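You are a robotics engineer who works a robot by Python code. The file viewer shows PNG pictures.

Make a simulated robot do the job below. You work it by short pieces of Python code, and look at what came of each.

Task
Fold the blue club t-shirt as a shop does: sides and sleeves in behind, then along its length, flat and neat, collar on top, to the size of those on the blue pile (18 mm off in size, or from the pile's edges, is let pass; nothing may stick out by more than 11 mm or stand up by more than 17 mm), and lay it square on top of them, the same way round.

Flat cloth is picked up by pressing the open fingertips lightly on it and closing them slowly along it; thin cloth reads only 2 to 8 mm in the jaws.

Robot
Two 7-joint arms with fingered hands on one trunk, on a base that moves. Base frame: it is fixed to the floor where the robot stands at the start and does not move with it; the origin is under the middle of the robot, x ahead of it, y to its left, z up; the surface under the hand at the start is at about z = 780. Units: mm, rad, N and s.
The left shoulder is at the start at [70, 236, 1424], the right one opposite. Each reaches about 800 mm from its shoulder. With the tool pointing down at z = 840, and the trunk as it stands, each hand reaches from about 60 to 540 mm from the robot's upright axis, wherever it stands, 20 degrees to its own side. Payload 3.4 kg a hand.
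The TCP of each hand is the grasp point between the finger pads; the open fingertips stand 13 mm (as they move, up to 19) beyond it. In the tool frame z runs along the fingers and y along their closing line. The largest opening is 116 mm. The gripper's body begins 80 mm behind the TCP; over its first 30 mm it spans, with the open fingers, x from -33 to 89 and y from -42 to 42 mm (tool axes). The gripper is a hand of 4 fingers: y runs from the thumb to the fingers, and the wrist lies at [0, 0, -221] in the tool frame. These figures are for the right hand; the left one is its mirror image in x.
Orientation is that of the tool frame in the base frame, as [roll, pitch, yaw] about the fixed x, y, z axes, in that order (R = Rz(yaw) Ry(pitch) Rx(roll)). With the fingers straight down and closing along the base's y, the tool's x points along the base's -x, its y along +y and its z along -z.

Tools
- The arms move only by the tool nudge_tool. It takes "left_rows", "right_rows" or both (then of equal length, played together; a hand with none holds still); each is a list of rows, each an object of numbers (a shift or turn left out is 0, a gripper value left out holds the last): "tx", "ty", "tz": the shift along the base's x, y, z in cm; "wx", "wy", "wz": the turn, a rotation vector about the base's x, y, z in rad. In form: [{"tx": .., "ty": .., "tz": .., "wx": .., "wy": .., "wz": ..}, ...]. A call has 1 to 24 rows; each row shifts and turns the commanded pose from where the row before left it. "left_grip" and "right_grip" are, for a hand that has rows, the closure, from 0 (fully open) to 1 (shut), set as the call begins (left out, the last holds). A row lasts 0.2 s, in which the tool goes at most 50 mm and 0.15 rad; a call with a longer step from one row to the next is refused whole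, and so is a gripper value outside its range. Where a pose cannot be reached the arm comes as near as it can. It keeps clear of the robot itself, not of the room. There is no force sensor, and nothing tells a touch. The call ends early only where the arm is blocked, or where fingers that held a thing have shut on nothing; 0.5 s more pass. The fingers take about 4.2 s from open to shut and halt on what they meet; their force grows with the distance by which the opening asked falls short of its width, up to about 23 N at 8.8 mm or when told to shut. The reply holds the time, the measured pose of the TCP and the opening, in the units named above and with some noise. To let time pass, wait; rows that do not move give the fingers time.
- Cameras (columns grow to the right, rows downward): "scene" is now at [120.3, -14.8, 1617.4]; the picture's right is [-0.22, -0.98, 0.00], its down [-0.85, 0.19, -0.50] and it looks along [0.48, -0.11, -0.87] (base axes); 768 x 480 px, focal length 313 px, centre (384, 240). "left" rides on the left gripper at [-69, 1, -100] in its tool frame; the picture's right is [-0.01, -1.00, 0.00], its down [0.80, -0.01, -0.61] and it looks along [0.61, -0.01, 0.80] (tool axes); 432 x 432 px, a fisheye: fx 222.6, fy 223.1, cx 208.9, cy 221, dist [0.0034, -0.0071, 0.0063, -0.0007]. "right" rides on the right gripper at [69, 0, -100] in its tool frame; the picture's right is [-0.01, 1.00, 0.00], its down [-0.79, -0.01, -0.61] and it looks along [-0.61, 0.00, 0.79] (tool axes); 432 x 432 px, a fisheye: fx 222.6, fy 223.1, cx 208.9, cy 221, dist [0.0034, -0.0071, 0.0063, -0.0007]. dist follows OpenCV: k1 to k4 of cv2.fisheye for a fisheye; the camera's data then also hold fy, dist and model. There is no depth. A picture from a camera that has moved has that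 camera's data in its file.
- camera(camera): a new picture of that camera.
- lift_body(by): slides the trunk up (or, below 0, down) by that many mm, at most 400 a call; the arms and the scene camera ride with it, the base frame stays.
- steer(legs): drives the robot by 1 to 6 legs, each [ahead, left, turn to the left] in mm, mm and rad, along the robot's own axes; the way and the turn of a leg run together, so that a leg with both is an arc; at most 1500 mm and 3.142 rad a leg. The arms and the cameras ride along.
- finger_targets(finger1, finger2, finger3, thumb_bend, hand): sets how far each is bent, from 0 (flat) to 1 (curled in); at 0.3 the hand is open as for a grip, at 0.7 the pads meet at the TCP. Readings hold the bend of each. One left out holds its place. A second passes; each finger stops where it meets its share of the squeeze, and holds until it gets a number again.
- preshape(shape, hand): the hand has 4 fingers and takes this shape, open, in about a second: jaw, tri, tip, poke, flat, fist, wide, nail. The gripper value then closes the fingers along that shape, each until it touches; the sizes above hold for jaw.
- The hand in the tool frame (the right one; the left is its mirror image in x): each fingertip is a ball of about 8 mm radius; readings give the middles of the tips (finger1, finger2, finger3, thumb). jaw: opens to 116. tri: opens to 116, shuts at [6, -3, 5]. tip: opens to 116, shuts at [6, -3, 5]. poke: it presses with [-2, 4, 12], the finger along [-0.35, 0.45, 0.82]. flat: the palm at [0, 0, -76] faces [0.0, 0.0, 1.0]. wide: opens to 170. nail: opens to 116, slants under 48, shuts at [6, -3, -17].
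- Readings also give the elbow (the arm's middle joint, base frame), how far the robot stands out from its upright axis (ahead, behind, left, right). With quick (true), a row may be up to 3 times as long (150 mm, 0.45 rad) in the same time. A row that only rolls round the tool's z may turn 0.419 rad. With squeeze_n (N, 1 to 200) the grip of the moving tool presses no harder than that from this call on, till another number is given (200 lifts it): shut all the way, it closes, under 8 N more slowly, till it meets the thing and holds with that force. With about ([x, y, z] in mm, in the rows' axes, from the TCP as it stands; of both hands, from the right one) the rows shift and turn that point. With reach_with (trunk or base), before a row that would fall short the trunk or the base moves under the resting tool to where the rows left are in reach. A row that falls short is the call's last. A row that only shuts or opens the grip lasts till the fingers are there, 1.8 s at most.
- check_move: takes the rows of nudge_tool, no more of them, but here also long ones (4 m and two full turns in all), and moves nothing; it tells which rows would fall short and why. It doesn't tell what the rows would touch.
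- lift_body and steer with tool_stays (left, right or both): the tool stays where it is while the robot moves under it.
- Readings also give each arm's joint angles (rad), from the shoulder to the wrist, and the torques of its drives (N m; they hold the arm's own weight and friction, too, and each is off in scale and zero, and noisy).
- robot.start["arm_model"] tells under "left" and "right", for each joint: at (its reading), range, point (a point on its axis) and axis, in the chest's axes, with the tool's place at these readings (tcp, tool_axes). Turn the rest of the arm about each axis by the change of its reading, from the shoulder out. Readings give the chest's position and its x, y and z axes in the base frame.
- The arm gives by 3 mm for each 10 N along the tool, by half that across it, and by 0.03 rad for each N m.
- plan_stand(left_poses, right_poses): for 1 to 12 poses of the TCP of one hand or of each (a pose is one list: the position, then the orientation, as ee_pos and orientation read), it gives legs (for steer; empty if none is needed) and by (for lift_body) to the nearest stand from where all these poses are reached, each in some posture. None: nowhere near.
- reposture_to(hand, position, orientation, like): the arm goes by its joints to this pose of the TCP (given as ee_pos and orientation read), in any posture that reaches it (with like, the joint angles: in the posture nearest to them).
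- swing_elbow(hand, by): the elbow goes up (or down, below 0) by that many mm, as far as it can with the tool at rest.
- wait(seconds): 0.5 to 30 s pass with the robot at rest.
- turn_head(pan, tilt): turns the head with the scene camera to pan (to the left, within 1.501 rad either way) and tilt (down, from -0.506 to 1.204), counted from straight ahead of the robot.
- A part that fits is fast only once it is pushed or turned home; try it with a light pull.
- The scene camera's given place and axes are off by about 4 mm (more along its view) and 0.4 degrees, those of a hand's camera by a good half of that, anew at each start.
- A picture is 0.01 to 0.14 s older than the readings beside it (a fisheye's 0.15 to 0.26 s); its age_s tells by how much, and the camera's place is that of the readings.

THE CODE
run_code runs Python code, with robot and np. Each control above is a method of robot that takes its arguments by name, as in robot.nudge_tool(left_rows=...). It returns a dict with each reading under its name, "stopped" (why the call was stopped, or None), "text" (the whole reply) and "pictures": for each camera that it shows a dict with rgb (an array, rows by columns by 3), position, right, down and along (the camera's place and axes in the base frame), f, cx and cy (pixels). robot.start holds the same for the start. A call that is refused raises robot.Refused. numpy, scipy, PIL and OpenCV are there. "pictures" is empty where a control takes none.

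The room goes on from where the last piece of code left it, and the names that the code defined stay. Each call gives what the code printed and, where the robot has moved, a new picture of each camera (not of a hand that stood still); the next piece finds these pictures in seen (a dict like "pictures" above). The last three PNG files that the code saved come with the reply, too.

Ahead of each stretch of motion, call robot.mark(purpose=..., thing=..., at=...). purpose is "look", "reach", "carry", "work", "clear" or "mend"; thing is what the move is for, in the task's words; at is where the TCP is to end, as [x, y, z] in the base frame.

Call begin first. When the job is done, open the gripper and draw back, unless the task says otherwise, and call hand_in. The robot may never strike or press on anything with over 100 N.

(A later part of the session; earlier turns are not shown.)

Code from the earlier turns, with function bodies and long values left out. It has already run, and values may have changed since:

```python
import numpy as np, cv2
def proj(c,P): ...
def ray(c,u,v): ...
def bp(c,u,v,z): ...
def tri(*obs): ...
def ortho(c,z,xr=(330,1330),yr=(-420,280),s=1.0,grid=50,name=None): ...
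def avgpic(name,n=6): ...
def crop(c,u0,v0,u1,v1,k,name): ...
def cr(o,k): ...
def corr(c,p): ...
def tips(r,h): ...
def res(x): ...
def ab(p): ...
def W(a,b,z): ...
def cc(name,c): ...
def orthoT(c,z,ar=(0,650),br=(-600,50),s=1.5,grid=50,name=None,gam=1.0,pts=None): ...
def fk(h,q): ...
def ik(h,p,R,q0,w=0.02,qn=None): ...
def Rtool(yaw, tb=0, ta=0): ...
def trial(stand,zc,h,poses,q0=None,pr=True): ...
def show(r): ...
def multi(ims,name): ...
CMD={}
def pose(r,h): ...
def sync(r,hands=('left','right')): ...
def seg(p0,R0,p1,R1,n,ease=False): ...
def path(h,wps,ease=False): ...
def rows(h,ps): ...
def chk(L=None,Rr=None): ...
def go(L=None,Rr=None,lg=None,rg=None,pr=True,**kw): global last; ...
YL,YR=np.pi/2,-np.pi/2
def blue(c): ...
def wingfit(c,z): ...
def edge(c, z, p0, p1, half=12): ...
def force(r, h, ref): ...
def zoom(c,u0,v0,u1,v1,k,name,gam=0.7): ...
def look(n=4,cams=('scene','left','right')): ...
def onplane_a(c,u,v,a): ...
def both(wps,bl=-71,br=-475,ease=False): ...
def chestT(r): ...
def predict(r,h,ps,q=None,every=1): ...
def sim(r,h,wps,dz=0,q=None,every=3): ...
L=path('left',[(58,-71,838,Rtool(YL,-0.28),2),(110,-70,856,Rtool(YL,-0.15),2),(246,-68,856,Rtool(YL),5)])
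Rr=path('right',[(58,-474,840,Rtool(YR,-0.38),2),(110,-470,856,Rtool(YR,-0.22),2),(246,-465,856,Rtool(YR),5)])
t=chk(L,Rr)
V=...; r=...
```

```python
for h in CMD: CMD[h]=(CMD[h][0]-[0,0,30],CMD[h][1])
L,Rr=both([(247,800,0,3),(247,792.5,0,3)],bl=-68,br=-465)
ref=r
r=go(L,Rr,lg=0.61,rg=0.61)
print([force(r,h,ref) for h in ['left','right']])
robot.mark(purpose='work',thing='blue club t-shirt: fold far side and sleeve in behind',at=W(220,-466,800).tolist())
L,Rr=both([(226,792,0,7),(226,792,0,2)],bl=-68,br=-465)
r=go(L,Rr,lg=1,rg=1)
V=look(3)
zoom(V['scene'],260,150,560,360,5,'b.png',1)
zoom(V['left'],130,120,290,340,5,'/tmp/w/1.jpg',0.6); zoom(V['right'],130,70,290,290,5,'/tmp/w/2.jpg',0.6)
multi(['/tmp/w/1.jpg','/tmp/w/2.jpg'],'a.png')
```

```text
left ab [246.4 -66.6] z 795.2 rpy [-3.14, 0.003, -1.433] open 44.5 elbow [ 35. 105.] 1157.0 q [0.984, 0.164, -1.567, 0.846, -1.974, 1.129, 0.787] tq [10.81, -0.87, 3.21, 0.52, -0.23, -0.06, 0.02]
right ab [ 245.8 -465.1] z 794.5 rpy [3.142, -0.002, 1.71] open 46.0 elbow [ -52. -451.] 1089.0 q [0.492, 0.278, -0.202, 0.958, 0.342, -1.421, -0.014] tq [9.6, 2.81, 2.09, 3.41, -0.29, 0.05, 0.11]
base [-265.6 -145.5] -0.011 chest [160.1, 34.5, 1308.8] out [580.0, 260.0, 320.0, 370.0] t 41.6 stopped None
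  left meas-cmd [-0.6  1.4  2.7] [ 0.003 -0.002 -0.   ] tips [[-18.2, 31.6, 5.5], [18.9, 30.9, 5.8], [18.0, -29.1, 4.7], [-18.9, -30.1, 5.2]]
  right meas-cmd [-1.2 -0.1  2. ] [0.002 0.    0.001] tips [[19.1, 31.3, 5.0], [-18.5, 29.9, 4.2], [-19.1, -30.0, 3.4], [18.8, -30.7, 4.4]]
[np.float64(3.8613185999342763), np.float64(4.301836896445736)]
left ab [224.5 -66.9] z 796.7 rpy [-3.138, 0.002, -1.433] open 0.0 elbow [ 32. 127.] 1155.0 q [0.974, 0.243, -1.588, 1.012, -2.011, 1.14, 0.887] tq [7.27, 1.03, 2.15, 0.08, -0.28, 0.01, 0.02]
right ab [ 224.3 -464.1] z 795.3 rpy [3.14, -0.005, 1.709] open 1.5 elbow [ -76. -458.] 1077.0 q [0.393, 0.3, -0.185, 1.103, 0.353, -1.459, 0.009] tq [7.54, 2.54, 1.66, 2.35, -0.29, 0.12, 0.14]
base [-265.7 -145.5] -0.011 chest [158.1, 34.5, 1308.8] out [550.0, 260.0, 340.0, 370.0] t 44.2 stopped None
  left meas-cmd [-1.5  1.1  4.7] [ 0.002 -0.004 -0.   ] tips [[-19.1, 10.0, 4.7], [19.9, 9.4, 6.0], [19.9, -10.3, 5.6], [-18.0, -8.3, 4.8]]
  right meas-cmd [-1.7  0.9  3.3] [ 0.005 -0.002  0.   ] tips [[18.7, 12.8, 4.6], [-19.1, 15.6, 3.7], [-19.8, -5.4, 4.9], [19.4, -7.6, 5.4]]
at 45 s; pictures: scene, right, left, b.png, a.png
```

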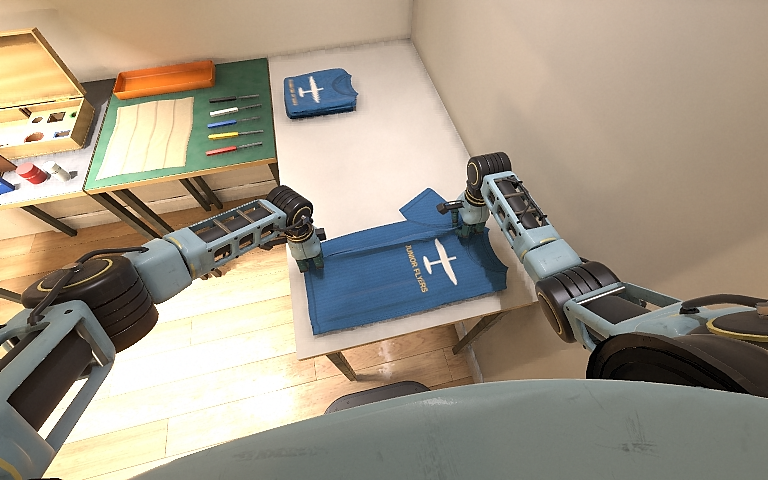

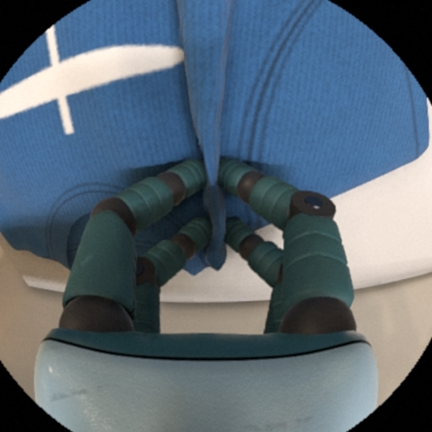

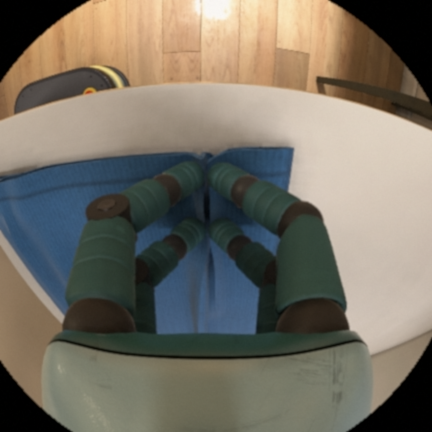

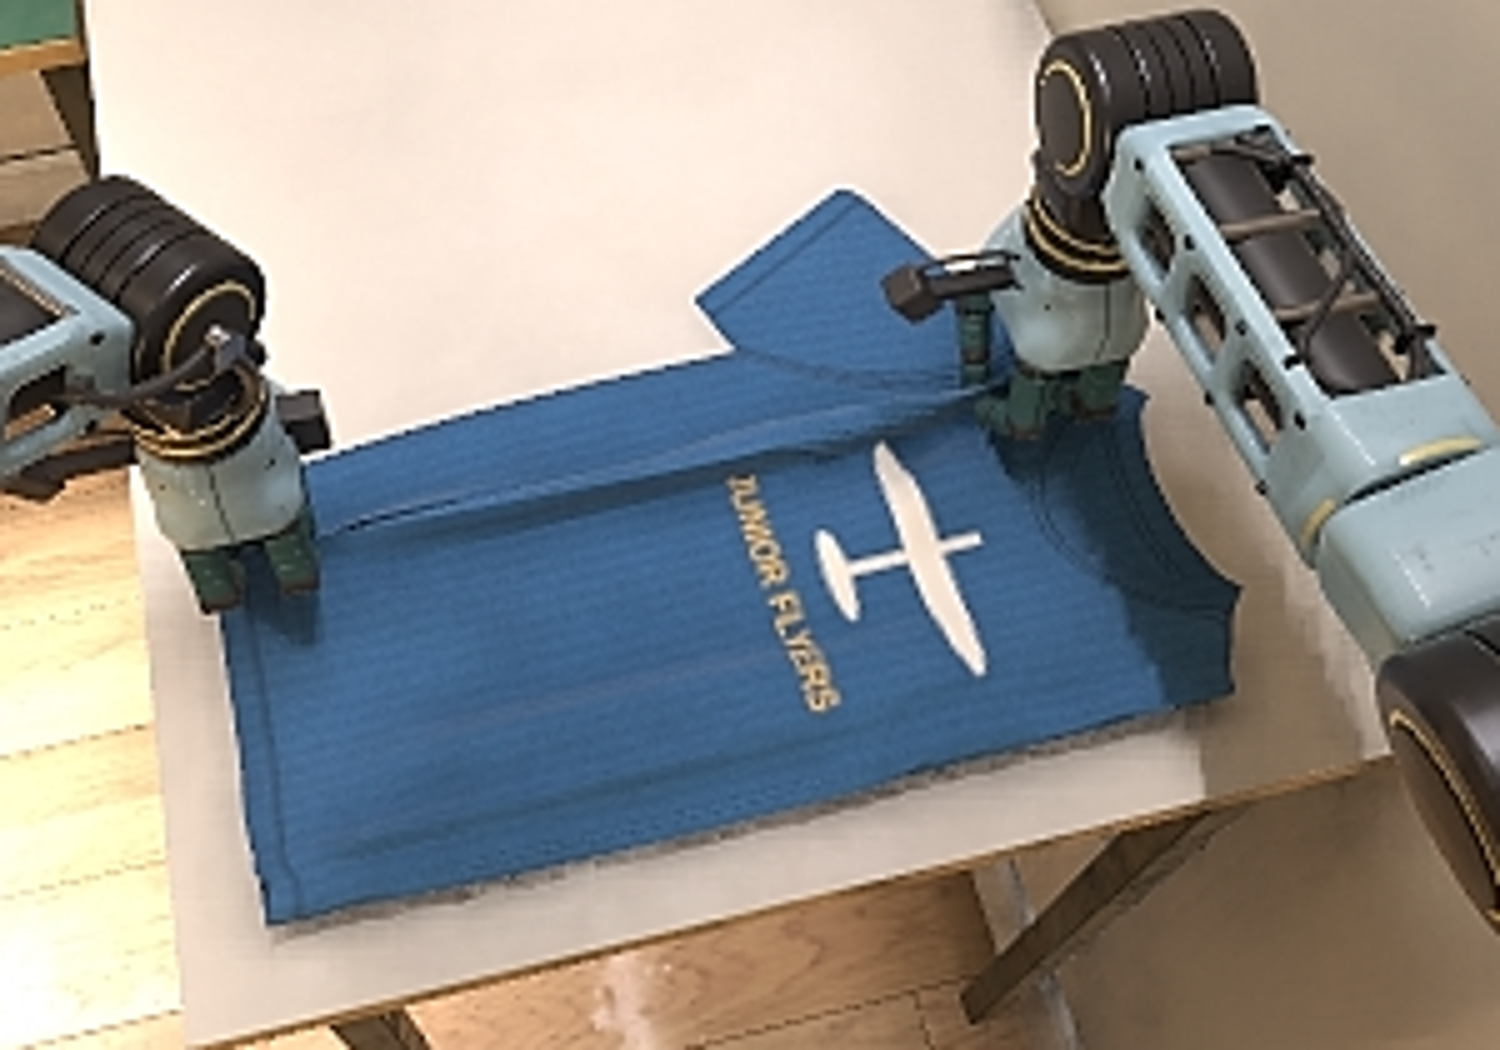

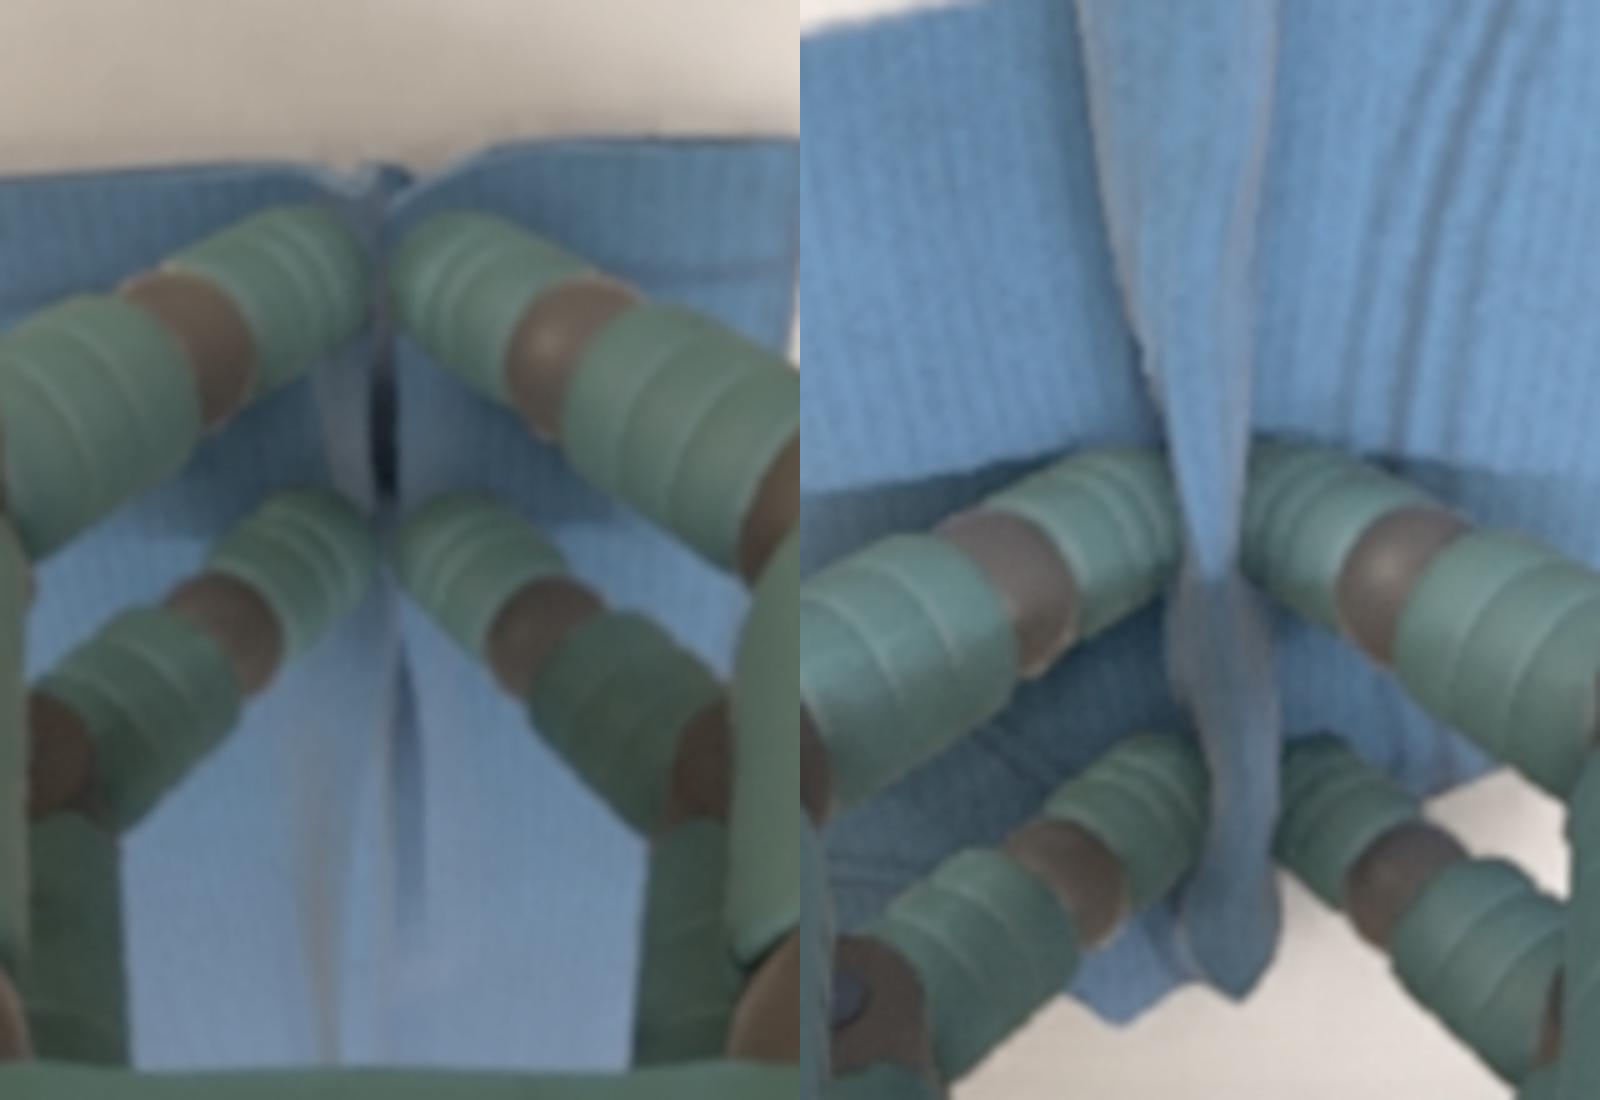

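```python
L,Rr=both([(212,815,0,3)],bl=-68,br=-465)
r=go(L,Rr)
V=look(3)
zoom(V['scene'],260,150,560,360,5,'b.png',1)
zoom(V['left'],130,120,290,340,5,'/tmp/w/1.jpg',0.6); zoom(V['right'],130,70,290,290,5,'/tmp/w/2.jpg',0.6)
multi(['/tmp/w/1.jpg','/tmp/w/2.jpg'],'a.png')
```

```text
left ab [210.9 -66.1] z 815.4 rpy [-3.14, 0.004, -1.433] open 0.0 elbow [ 31. 150.] 1162.0 q [0.995, 0.326, -1.593, 1.196, -2.033, 1.192, 0.981] tq [12.22, -0.38, 5.09, 1.87, -0.01, 0.14, -0.01]
right ab [ 210.6 -464.9] z 815.3 rpy [3.142, -0.002, 1.709] open 1.2 elbow [ -96. -467.] 1070.0 q [0.311, 0.332, -0.164, 1.281, 0.367, -1.553, 0.04] tq [10.14, 4.08, 2.88, 4.66, -0.19, -0.03, 0.13]
base [-265.6 -145.5] -0.011 chest [161.4, 34.5, 1308.6] out [540.0, 260.0, 360.0, 380.0] t 45.9 stopped None
  left meas-cmd [-1.1  1.9  0.4] [ 0.004 -0.002 -0.   ] tips [[-18.7, 9.0, 5.1], [18.9, 8.4, 6.2], [18.2, -9.1, 5.8], [-17.7, -8.0, 4.7]]
  right meas-cmd [-1.4  0.1  0.3] [0.002 0.    0.   ] tips [[18.8, 11.4, 4.1], [-18.8, 13.3, 4.3], [-18.8, -3.4, 3.1], [18.4, -6.1, 3.8]]
at 46 s; pictures: scene, right, left, b.png, a.png
```

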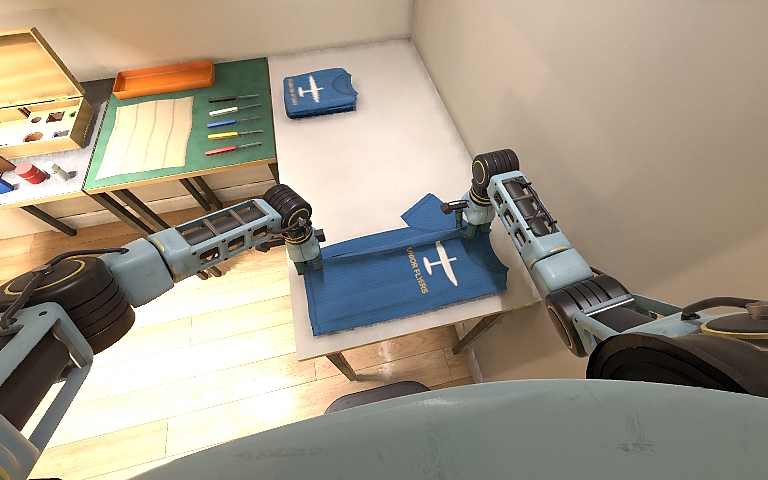

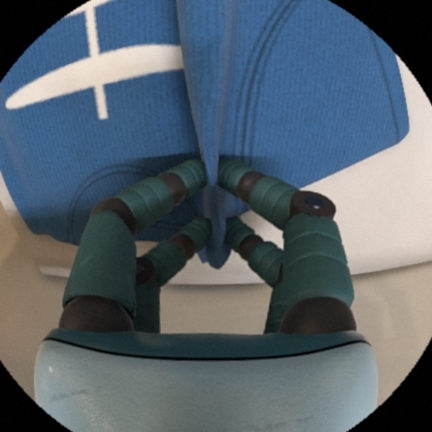

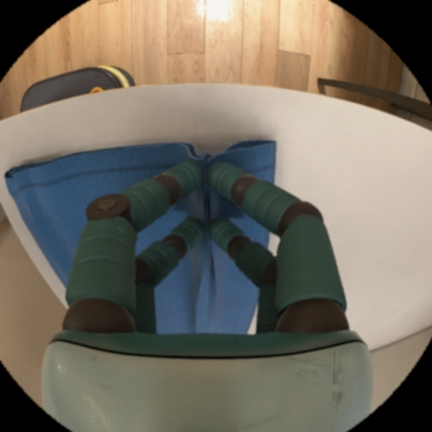

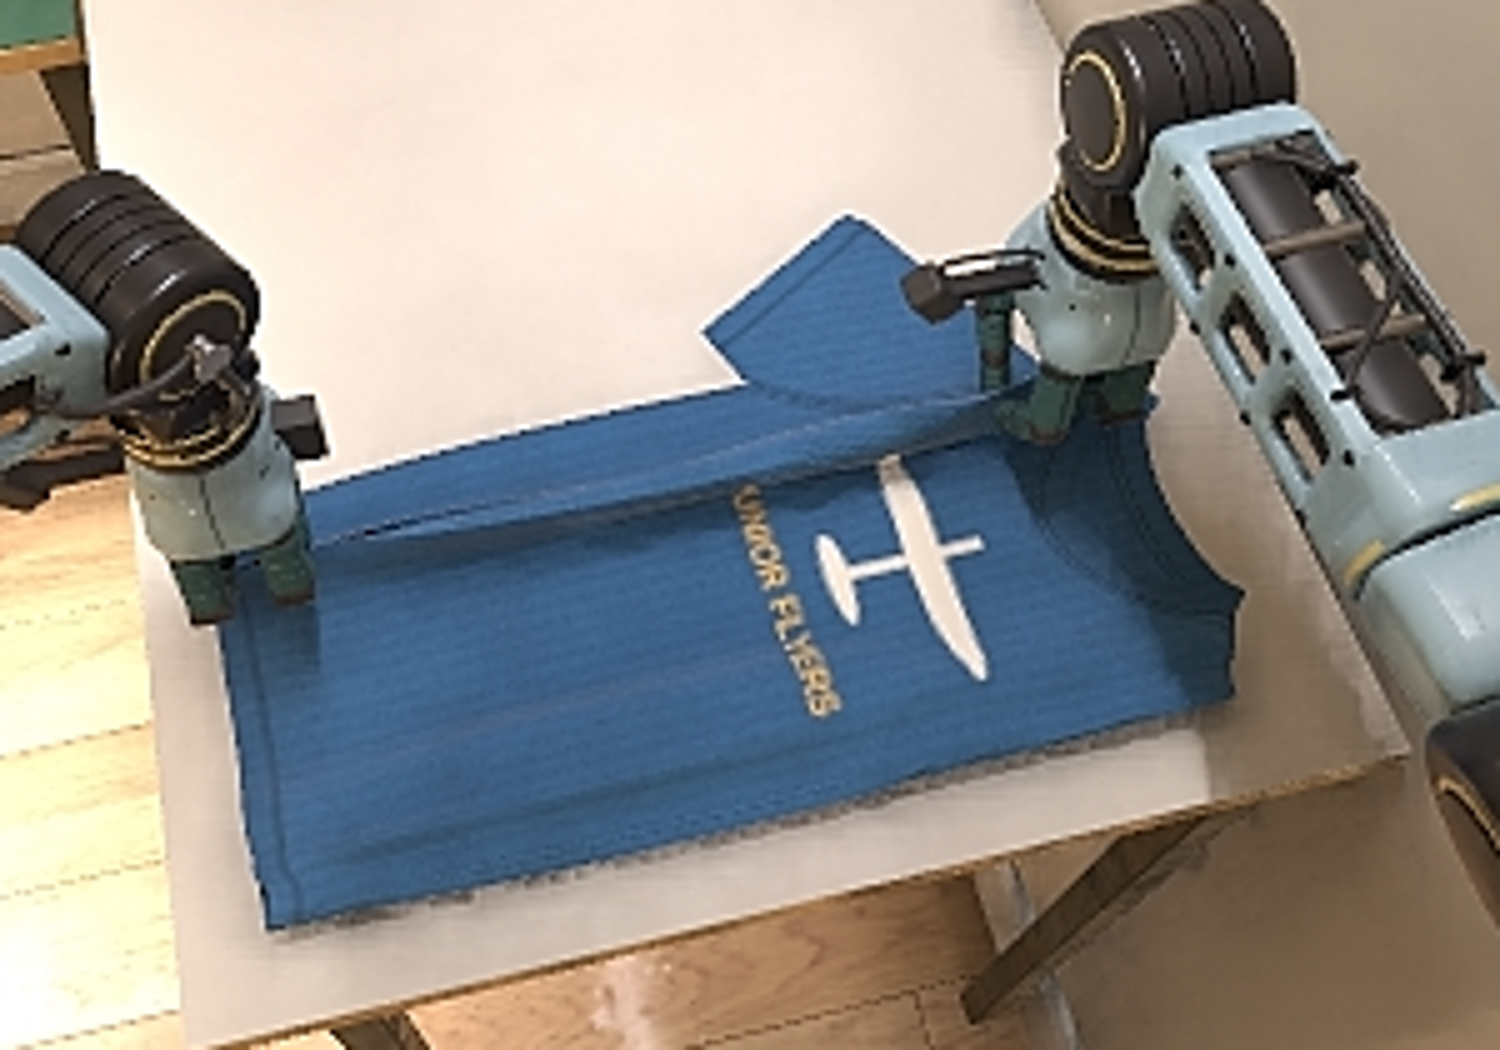

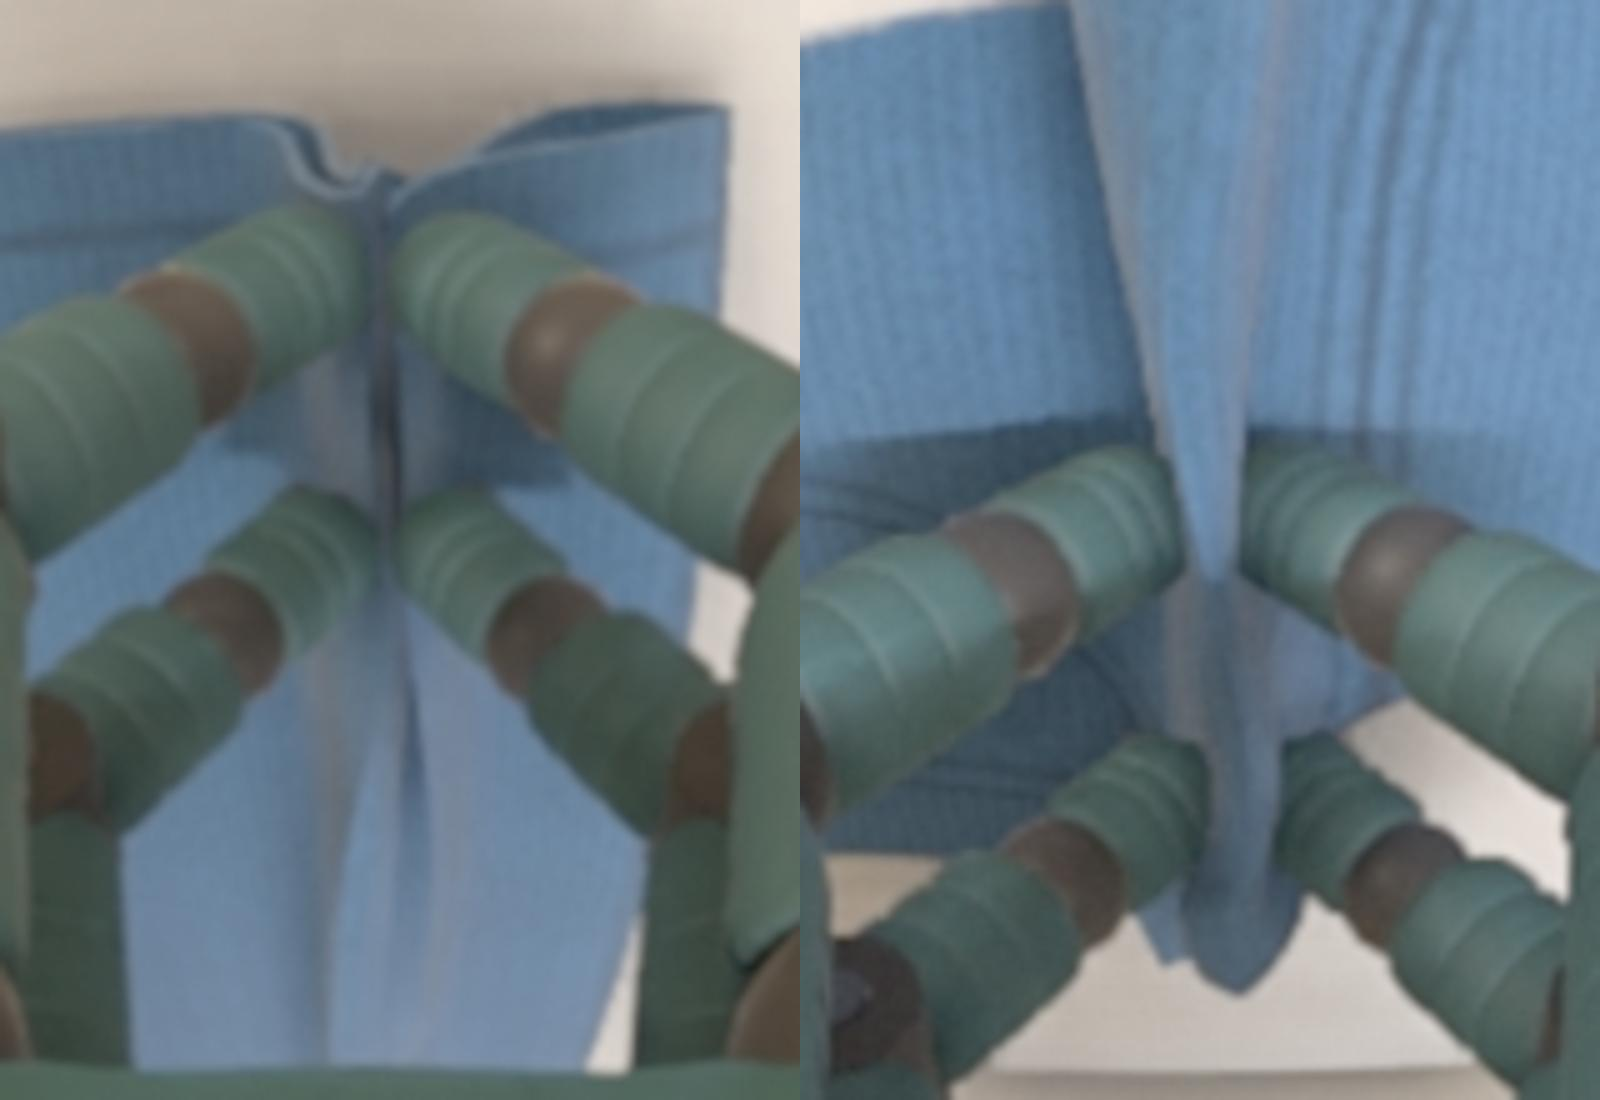

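```python
L=path('left',[(150,-67,880,Rtool(YL),5),(95,-67,933,Rtool(YL),4),(52,-67,968,Rtool(YL),5)])
Rr=path('right',[(150,-466,880,Rtool(YR),5),(95,-466,933,Rtool(YR,-.05),4),(52,-466,968,Rtool(YR,-.12),5)])
predict(r,'right',Rr,every=3); predict(r,'left',L,every=3)
t=chk(L,Rr)
```

```text
right [ 175. -466.] 854 err 0 [ 0.18  0.38 -0.11  1.56  0.4  -1.7   0.09] elbow [-129. -481.] 1063
right [ 136. -466.] 893 err 0 [ 0.04  0.42 -0.03  1.84  0.44 -1.82  0.13] elbow [-165. -492.] 1060
right [  95. -466.] 933 err 0 [-0.12  0.44  0.07  2.11  0.48 -1.92  0.16] elbow [-204. -500.] 1060
right [  69. -466.] 954 err 0 [-0.24  0.44  0.16  2.27  0.5  -1.94  0.16] elbow [-233. -500.] 1063
right [  52. -466.] 968 err 0 [-0.31  0.43  0.22  2.37  0.52 -1.95  0.16] elbow [-252. -499.] 1065
left [175. -67.] 854 err 0 [ 1.03  0.45 -1.59  1.48 -2.05  1.28  1.13] elbow [ 28. 181.] 1174
left [136. -67.] 893 err 0 [ 1.06  0.55 -1.59  1.75 -2.06  1.38  1.26] elbow [ 23. 207.] 1186
left [ 95. -67.] 933 err 0 [ 1.08  0.62 -1.57  1.99 -2.05  1.47  1.4 ] elbow [ 18. 225.] 1197
left [ 69. -67.] 954 err 0 [ 1.09  0.65 -1.56  2.11 -2.04  1.53  1.48] elbow [ 16. 232.] 1202
left [ 52. -67.] 968 err 0 [ 1.1   0.67 -1.55  2.19 -2.03  1.56  1.53] elbow [ 15. 235.] 1205
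every row is in reach
left fingertips at the last pose, as now bent (base frame): [[451.0, 173.0, 963.0], [457.0, 136.0, 962.0], [474.0, 138.0, 962.0], [468.0, 174.0, 963.0]]
right fingertips at the last pose, as now bent (base frame): [[526.0, -221.0, 965.0], [534.0, -258.0, 966.0], [517.0, -260.0, 964.0], [509.0, -224.0, 964.0]]
at 46 s; pictures: scene
```

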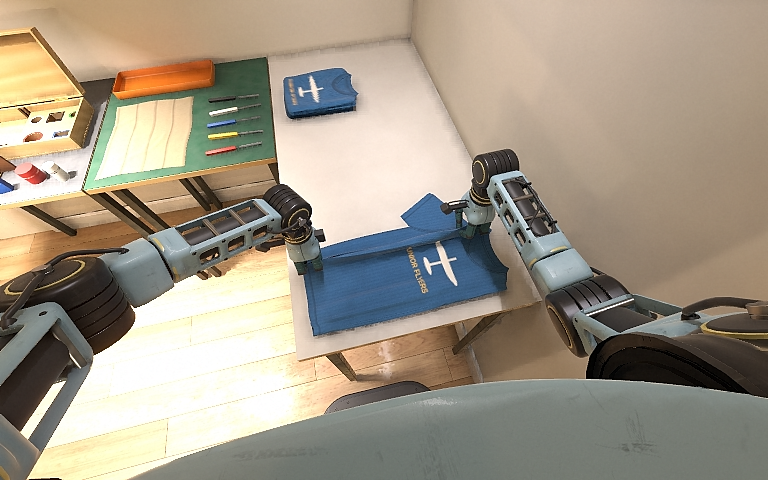

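```python
L=path('left',[(150,-67,880,Rtool(YL),5),(95,-67,933,Rtool(YL),4)])
Rr=path('right',[(150,-466,880,Rtool(YR,-.03),5),(95,-466,933,Rtool(YR,-.13),4)])
r=go(L,Rr)
V=look(2)
zoom(V['scene'],260,150,560,360,5,'b.png',1)
```

```text
left ab [ 94.1 -65.4] z 933.2 rpy [-3.14, 0.004, -1.433] open 0.0 elbow [ 18. 227.] 1196.0 q [1.077, 0.632, -1.566, 2.002, -2.059, 1.484, 1.407] tq [9.45, -0.05, 5.59, 1.97, 0.05, 0.19, -0.01]
right ab [  93.6 -465.4] z 933.1 rpy [3.014, 0.0, 1.709] open 1.3 elbow [-226. -501.] 1063.0 q [-0.209, 0.449, 0.106, 2.183, 0.476, -1.827, 0.166] tq [4.97, 5.39, 3.25, 4.36, -0.33, 0.13, 0.16]
base [-265.6 -145.5] -0.011 chest [160.2, 34.5, 1308.7] out [420.0, 260.0, 430.0, 420.0] t 48.4 stopped None
  left meas-cmd [-0.9  1.6  0.2] [ 0.004 -0.002 -0.   ] tips [[-18.7, 9.0, 5.1], [18.9, 8.4, 6.2], [18.2, -9.1, 5.8], [-17.7, -8.0, 4.7]]
  right meas-cmd [-1.4  0.6  0.1] [-0.     0.002  0.   ] tips [[18.8, 11.4, 4.1], [-18.8, 13.3, 4.3], [-18.8, -3.4, 3.1], [18.4, -6.1, 3.8]]
at 49 s; pictures: scene, right, left, b.png
```

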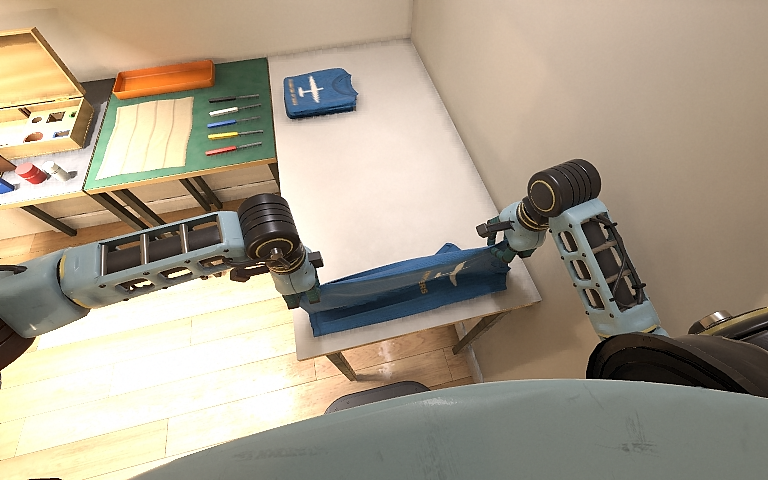

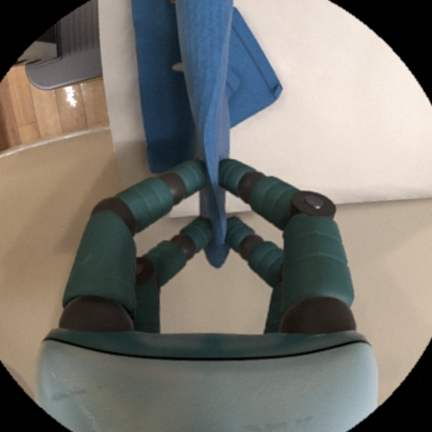

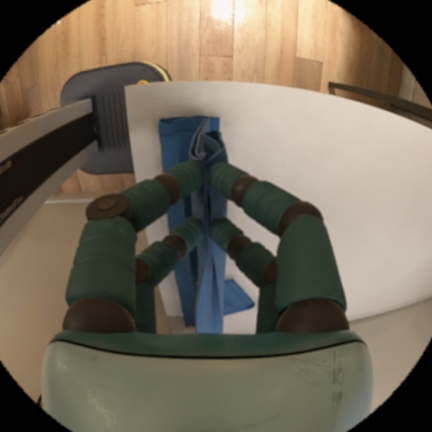

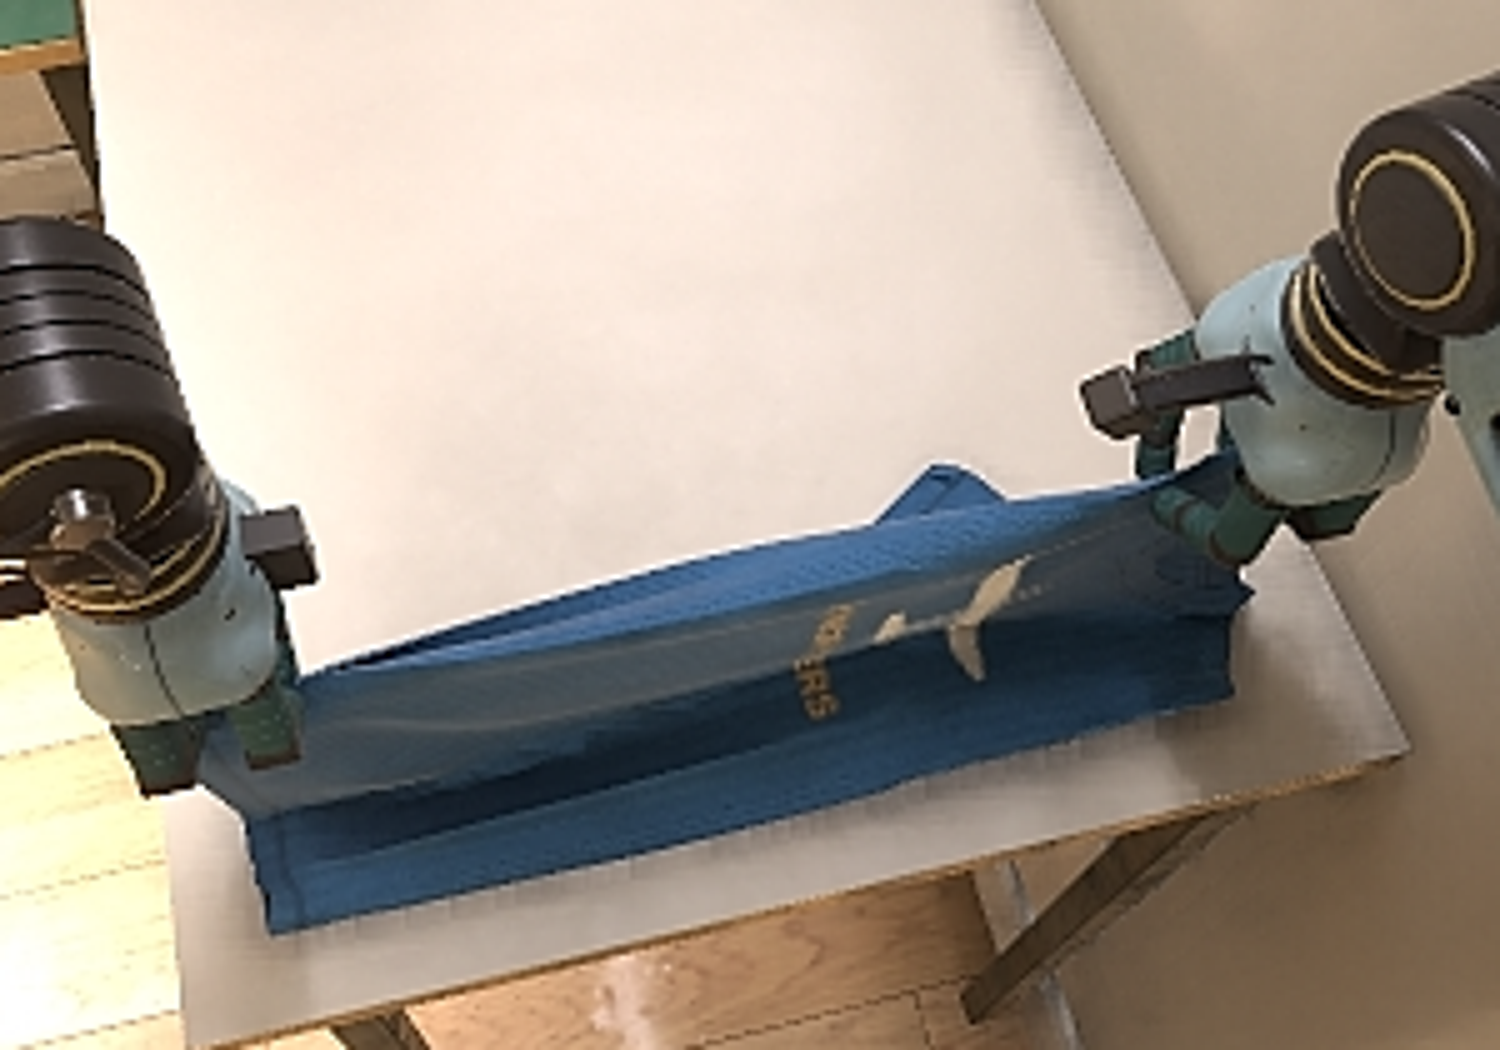

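```python
V=look(4)
orthoT(V['right'],783,ar=(0,300),br=(-600,-250),s=2.5,grid=20,name='/tmp/w/1.jpg',gam=.6)
orthoT(V['left'],783,ar=(0,300),br=(-500,0),s=1.8,grid=20,name='/tmp/w/2.jpg',gam=.6)
multi(['/tmp/w/2.jpg','/tmp/w/1.jpg'],'b.png')
zoom(V['left'],140,100,280,340,5,'/tmp/w/1.jpg',0.5); zoom(V['right'],120,0,300,240,5,'/tmp/w/2.jpg',0.5)
multi(['/tmp/w/1.jpg','/tmp/w/2.jpg'],'a.png')
```

```text
at 49 s; pictures: b.png, a.png
```

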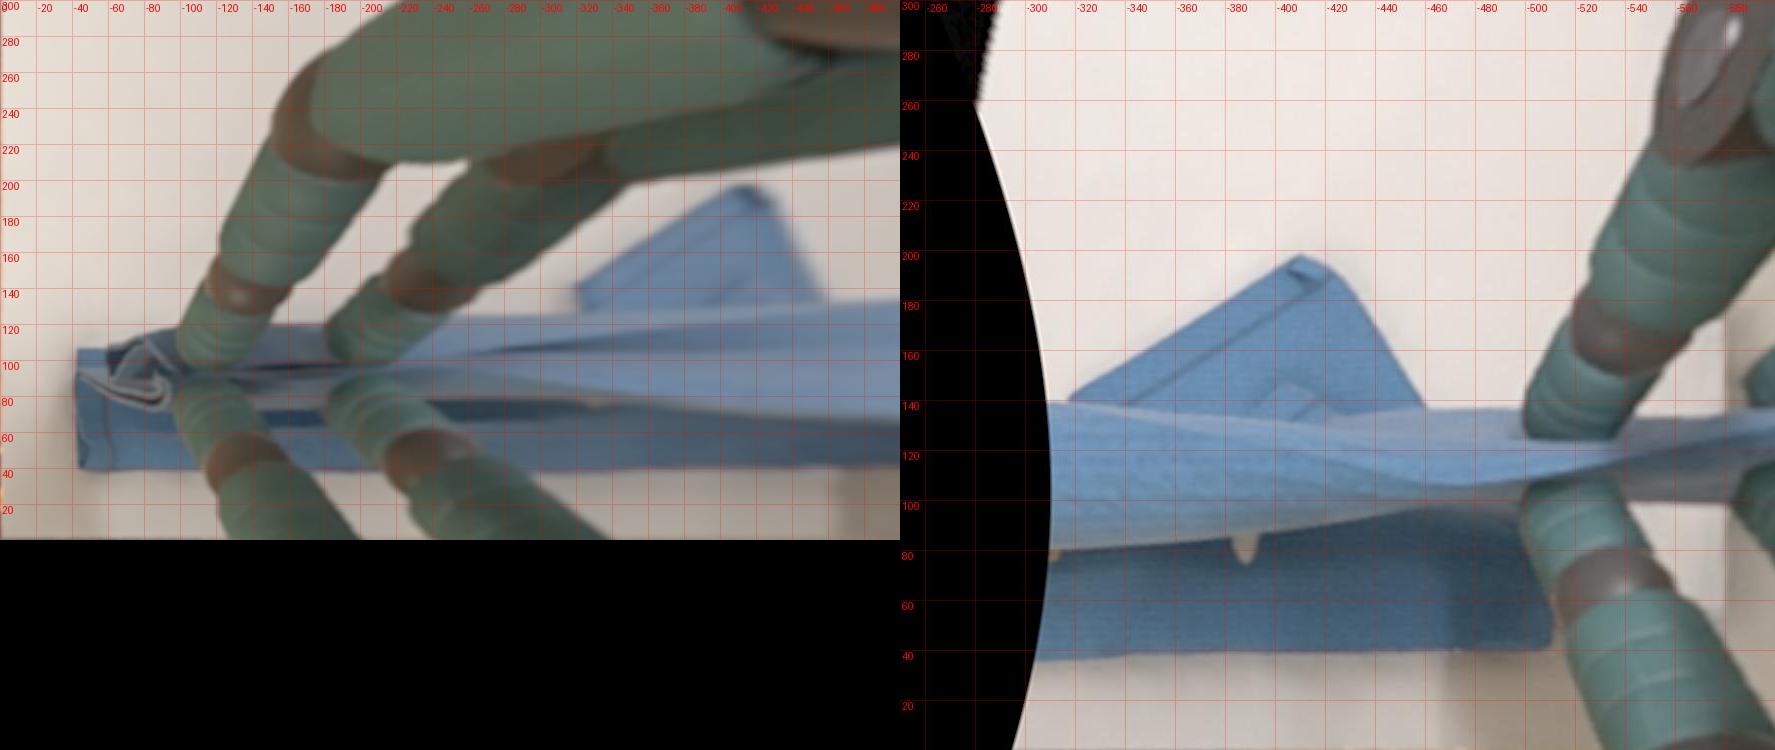

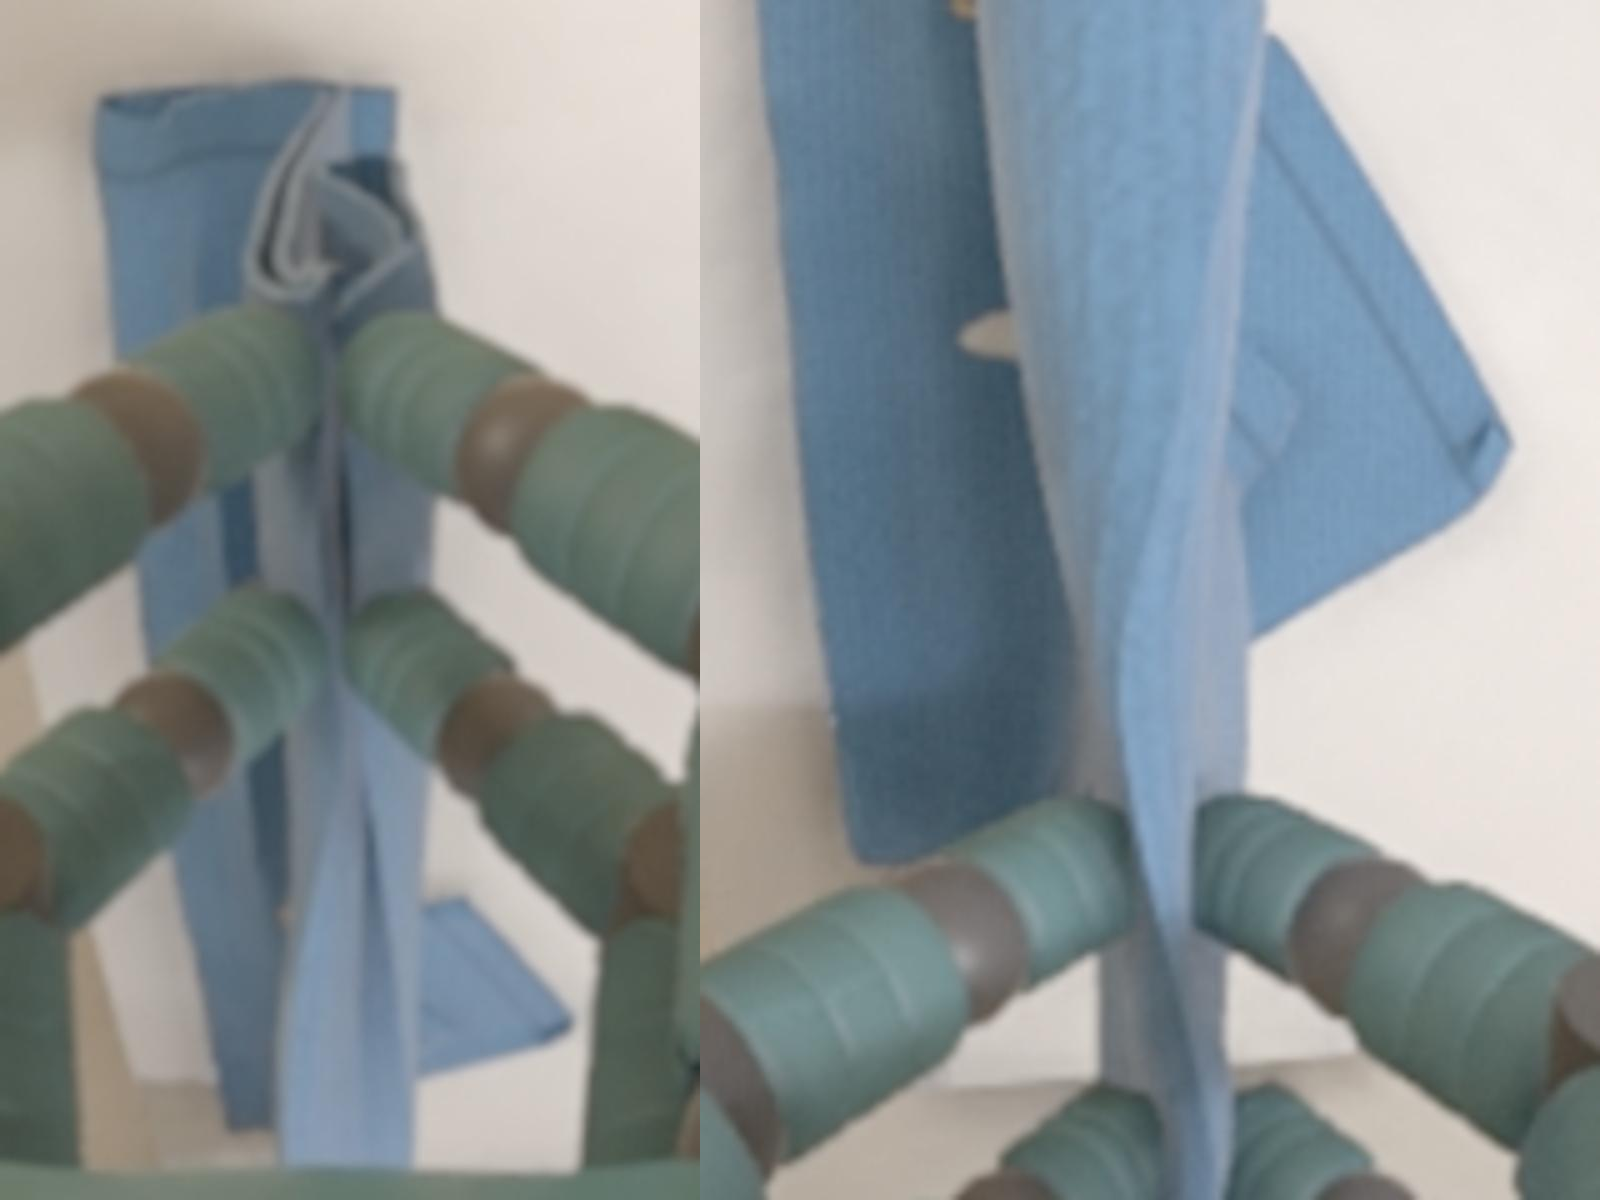

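```python
L=path('left',[(56,-67,972,Rtool(YL),5)],True)
Rr=path('right',[(56,-466,974,Rtool(YR,-.22),5)],True)
predict(r,'right',Rr,every=5)
r=go(L,Rr)
V=look(4)
zoom(V['scene'],260,170,560,380,5,'b.png',0.8)
zoom(V['left'],140,100,280,340,5,'/tmp/w/1.jpg',0.5); zoom(V['right'],120,0,300,240,5,'/tmp/w/2.jpg',0.5)
multi(['/tmp/w/1.jpg','/tmp/w/2.jpg'],'a.png')
orthoT(V['right'],783,ar=(0,250),br=(-600,-250),s=2.5,grid=20,name='/tmp/w/1.jpg',gam=.6)
orthoT(V['left'],783,ar=(0,250),br=(-500,0),s=2,grid=20,name='/tmp/w/2.jpg',gam=.6)
multi(['/tmp/w/2.jpg','/tmp/w/1.jpg'],'c.png')
```

```text
right [  56. -466.] 974 err 0 [-0.39  0.43  0.25  2.43  0.51 -1.84  0.16] elbow [-271. -499.] 1070
left ab [ 54.9 -65. ] z 972.2 rpy [-3.14, 0.004, -1.433] open 0.0 elbow [ 15. 237.] 1205.0 q [1.101, 0.674, -1.534, 2.199, -2.023, 1.581, 1.532] tq [8.23, 0.07, 5.18, 2.17, -0.08, 0.14, 0.07]
right ab [  54.1 -465.9] z 974.4 rpy [2.923, 0.0, 1.709] open 1.3 elbow [-274. -499.] 1072.0 q [-0.407, 0.428, 0.264, 2.45, 0.52, -1.836, 0.162] tq [2.27, 5.14, 3.36, 4.47, -0.29, 0.15, 0.17]
base [-265.6 -145.5] -0.011 chest [159.9, 34.4, 1308.7] out [370.0, 260.0, 440.0, 420.0] t 50.9 stopped None
  left meas-cmd [-1.1  2.   0.2] [ 0.004 -0.002 -0.   ] tips [[-18.7, 9.0, 5.1], [18.9, 8.4, 6.2], [18.2, -9.1, 5.8], [-17.7, -8.0, 4.7]]
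  right meas-cmd [-1.9  0.1  0.4] [-0.     0.001  0.   ] tips [[18.8, 11.4, 4.1], [-18.8, 13.3, 4.3], [-18.8, -3.4, 3.1], [18.4, -6.1, 3.8]]
at 52 s; pictures: scene, right, left, b.png, a.png, c.png
```

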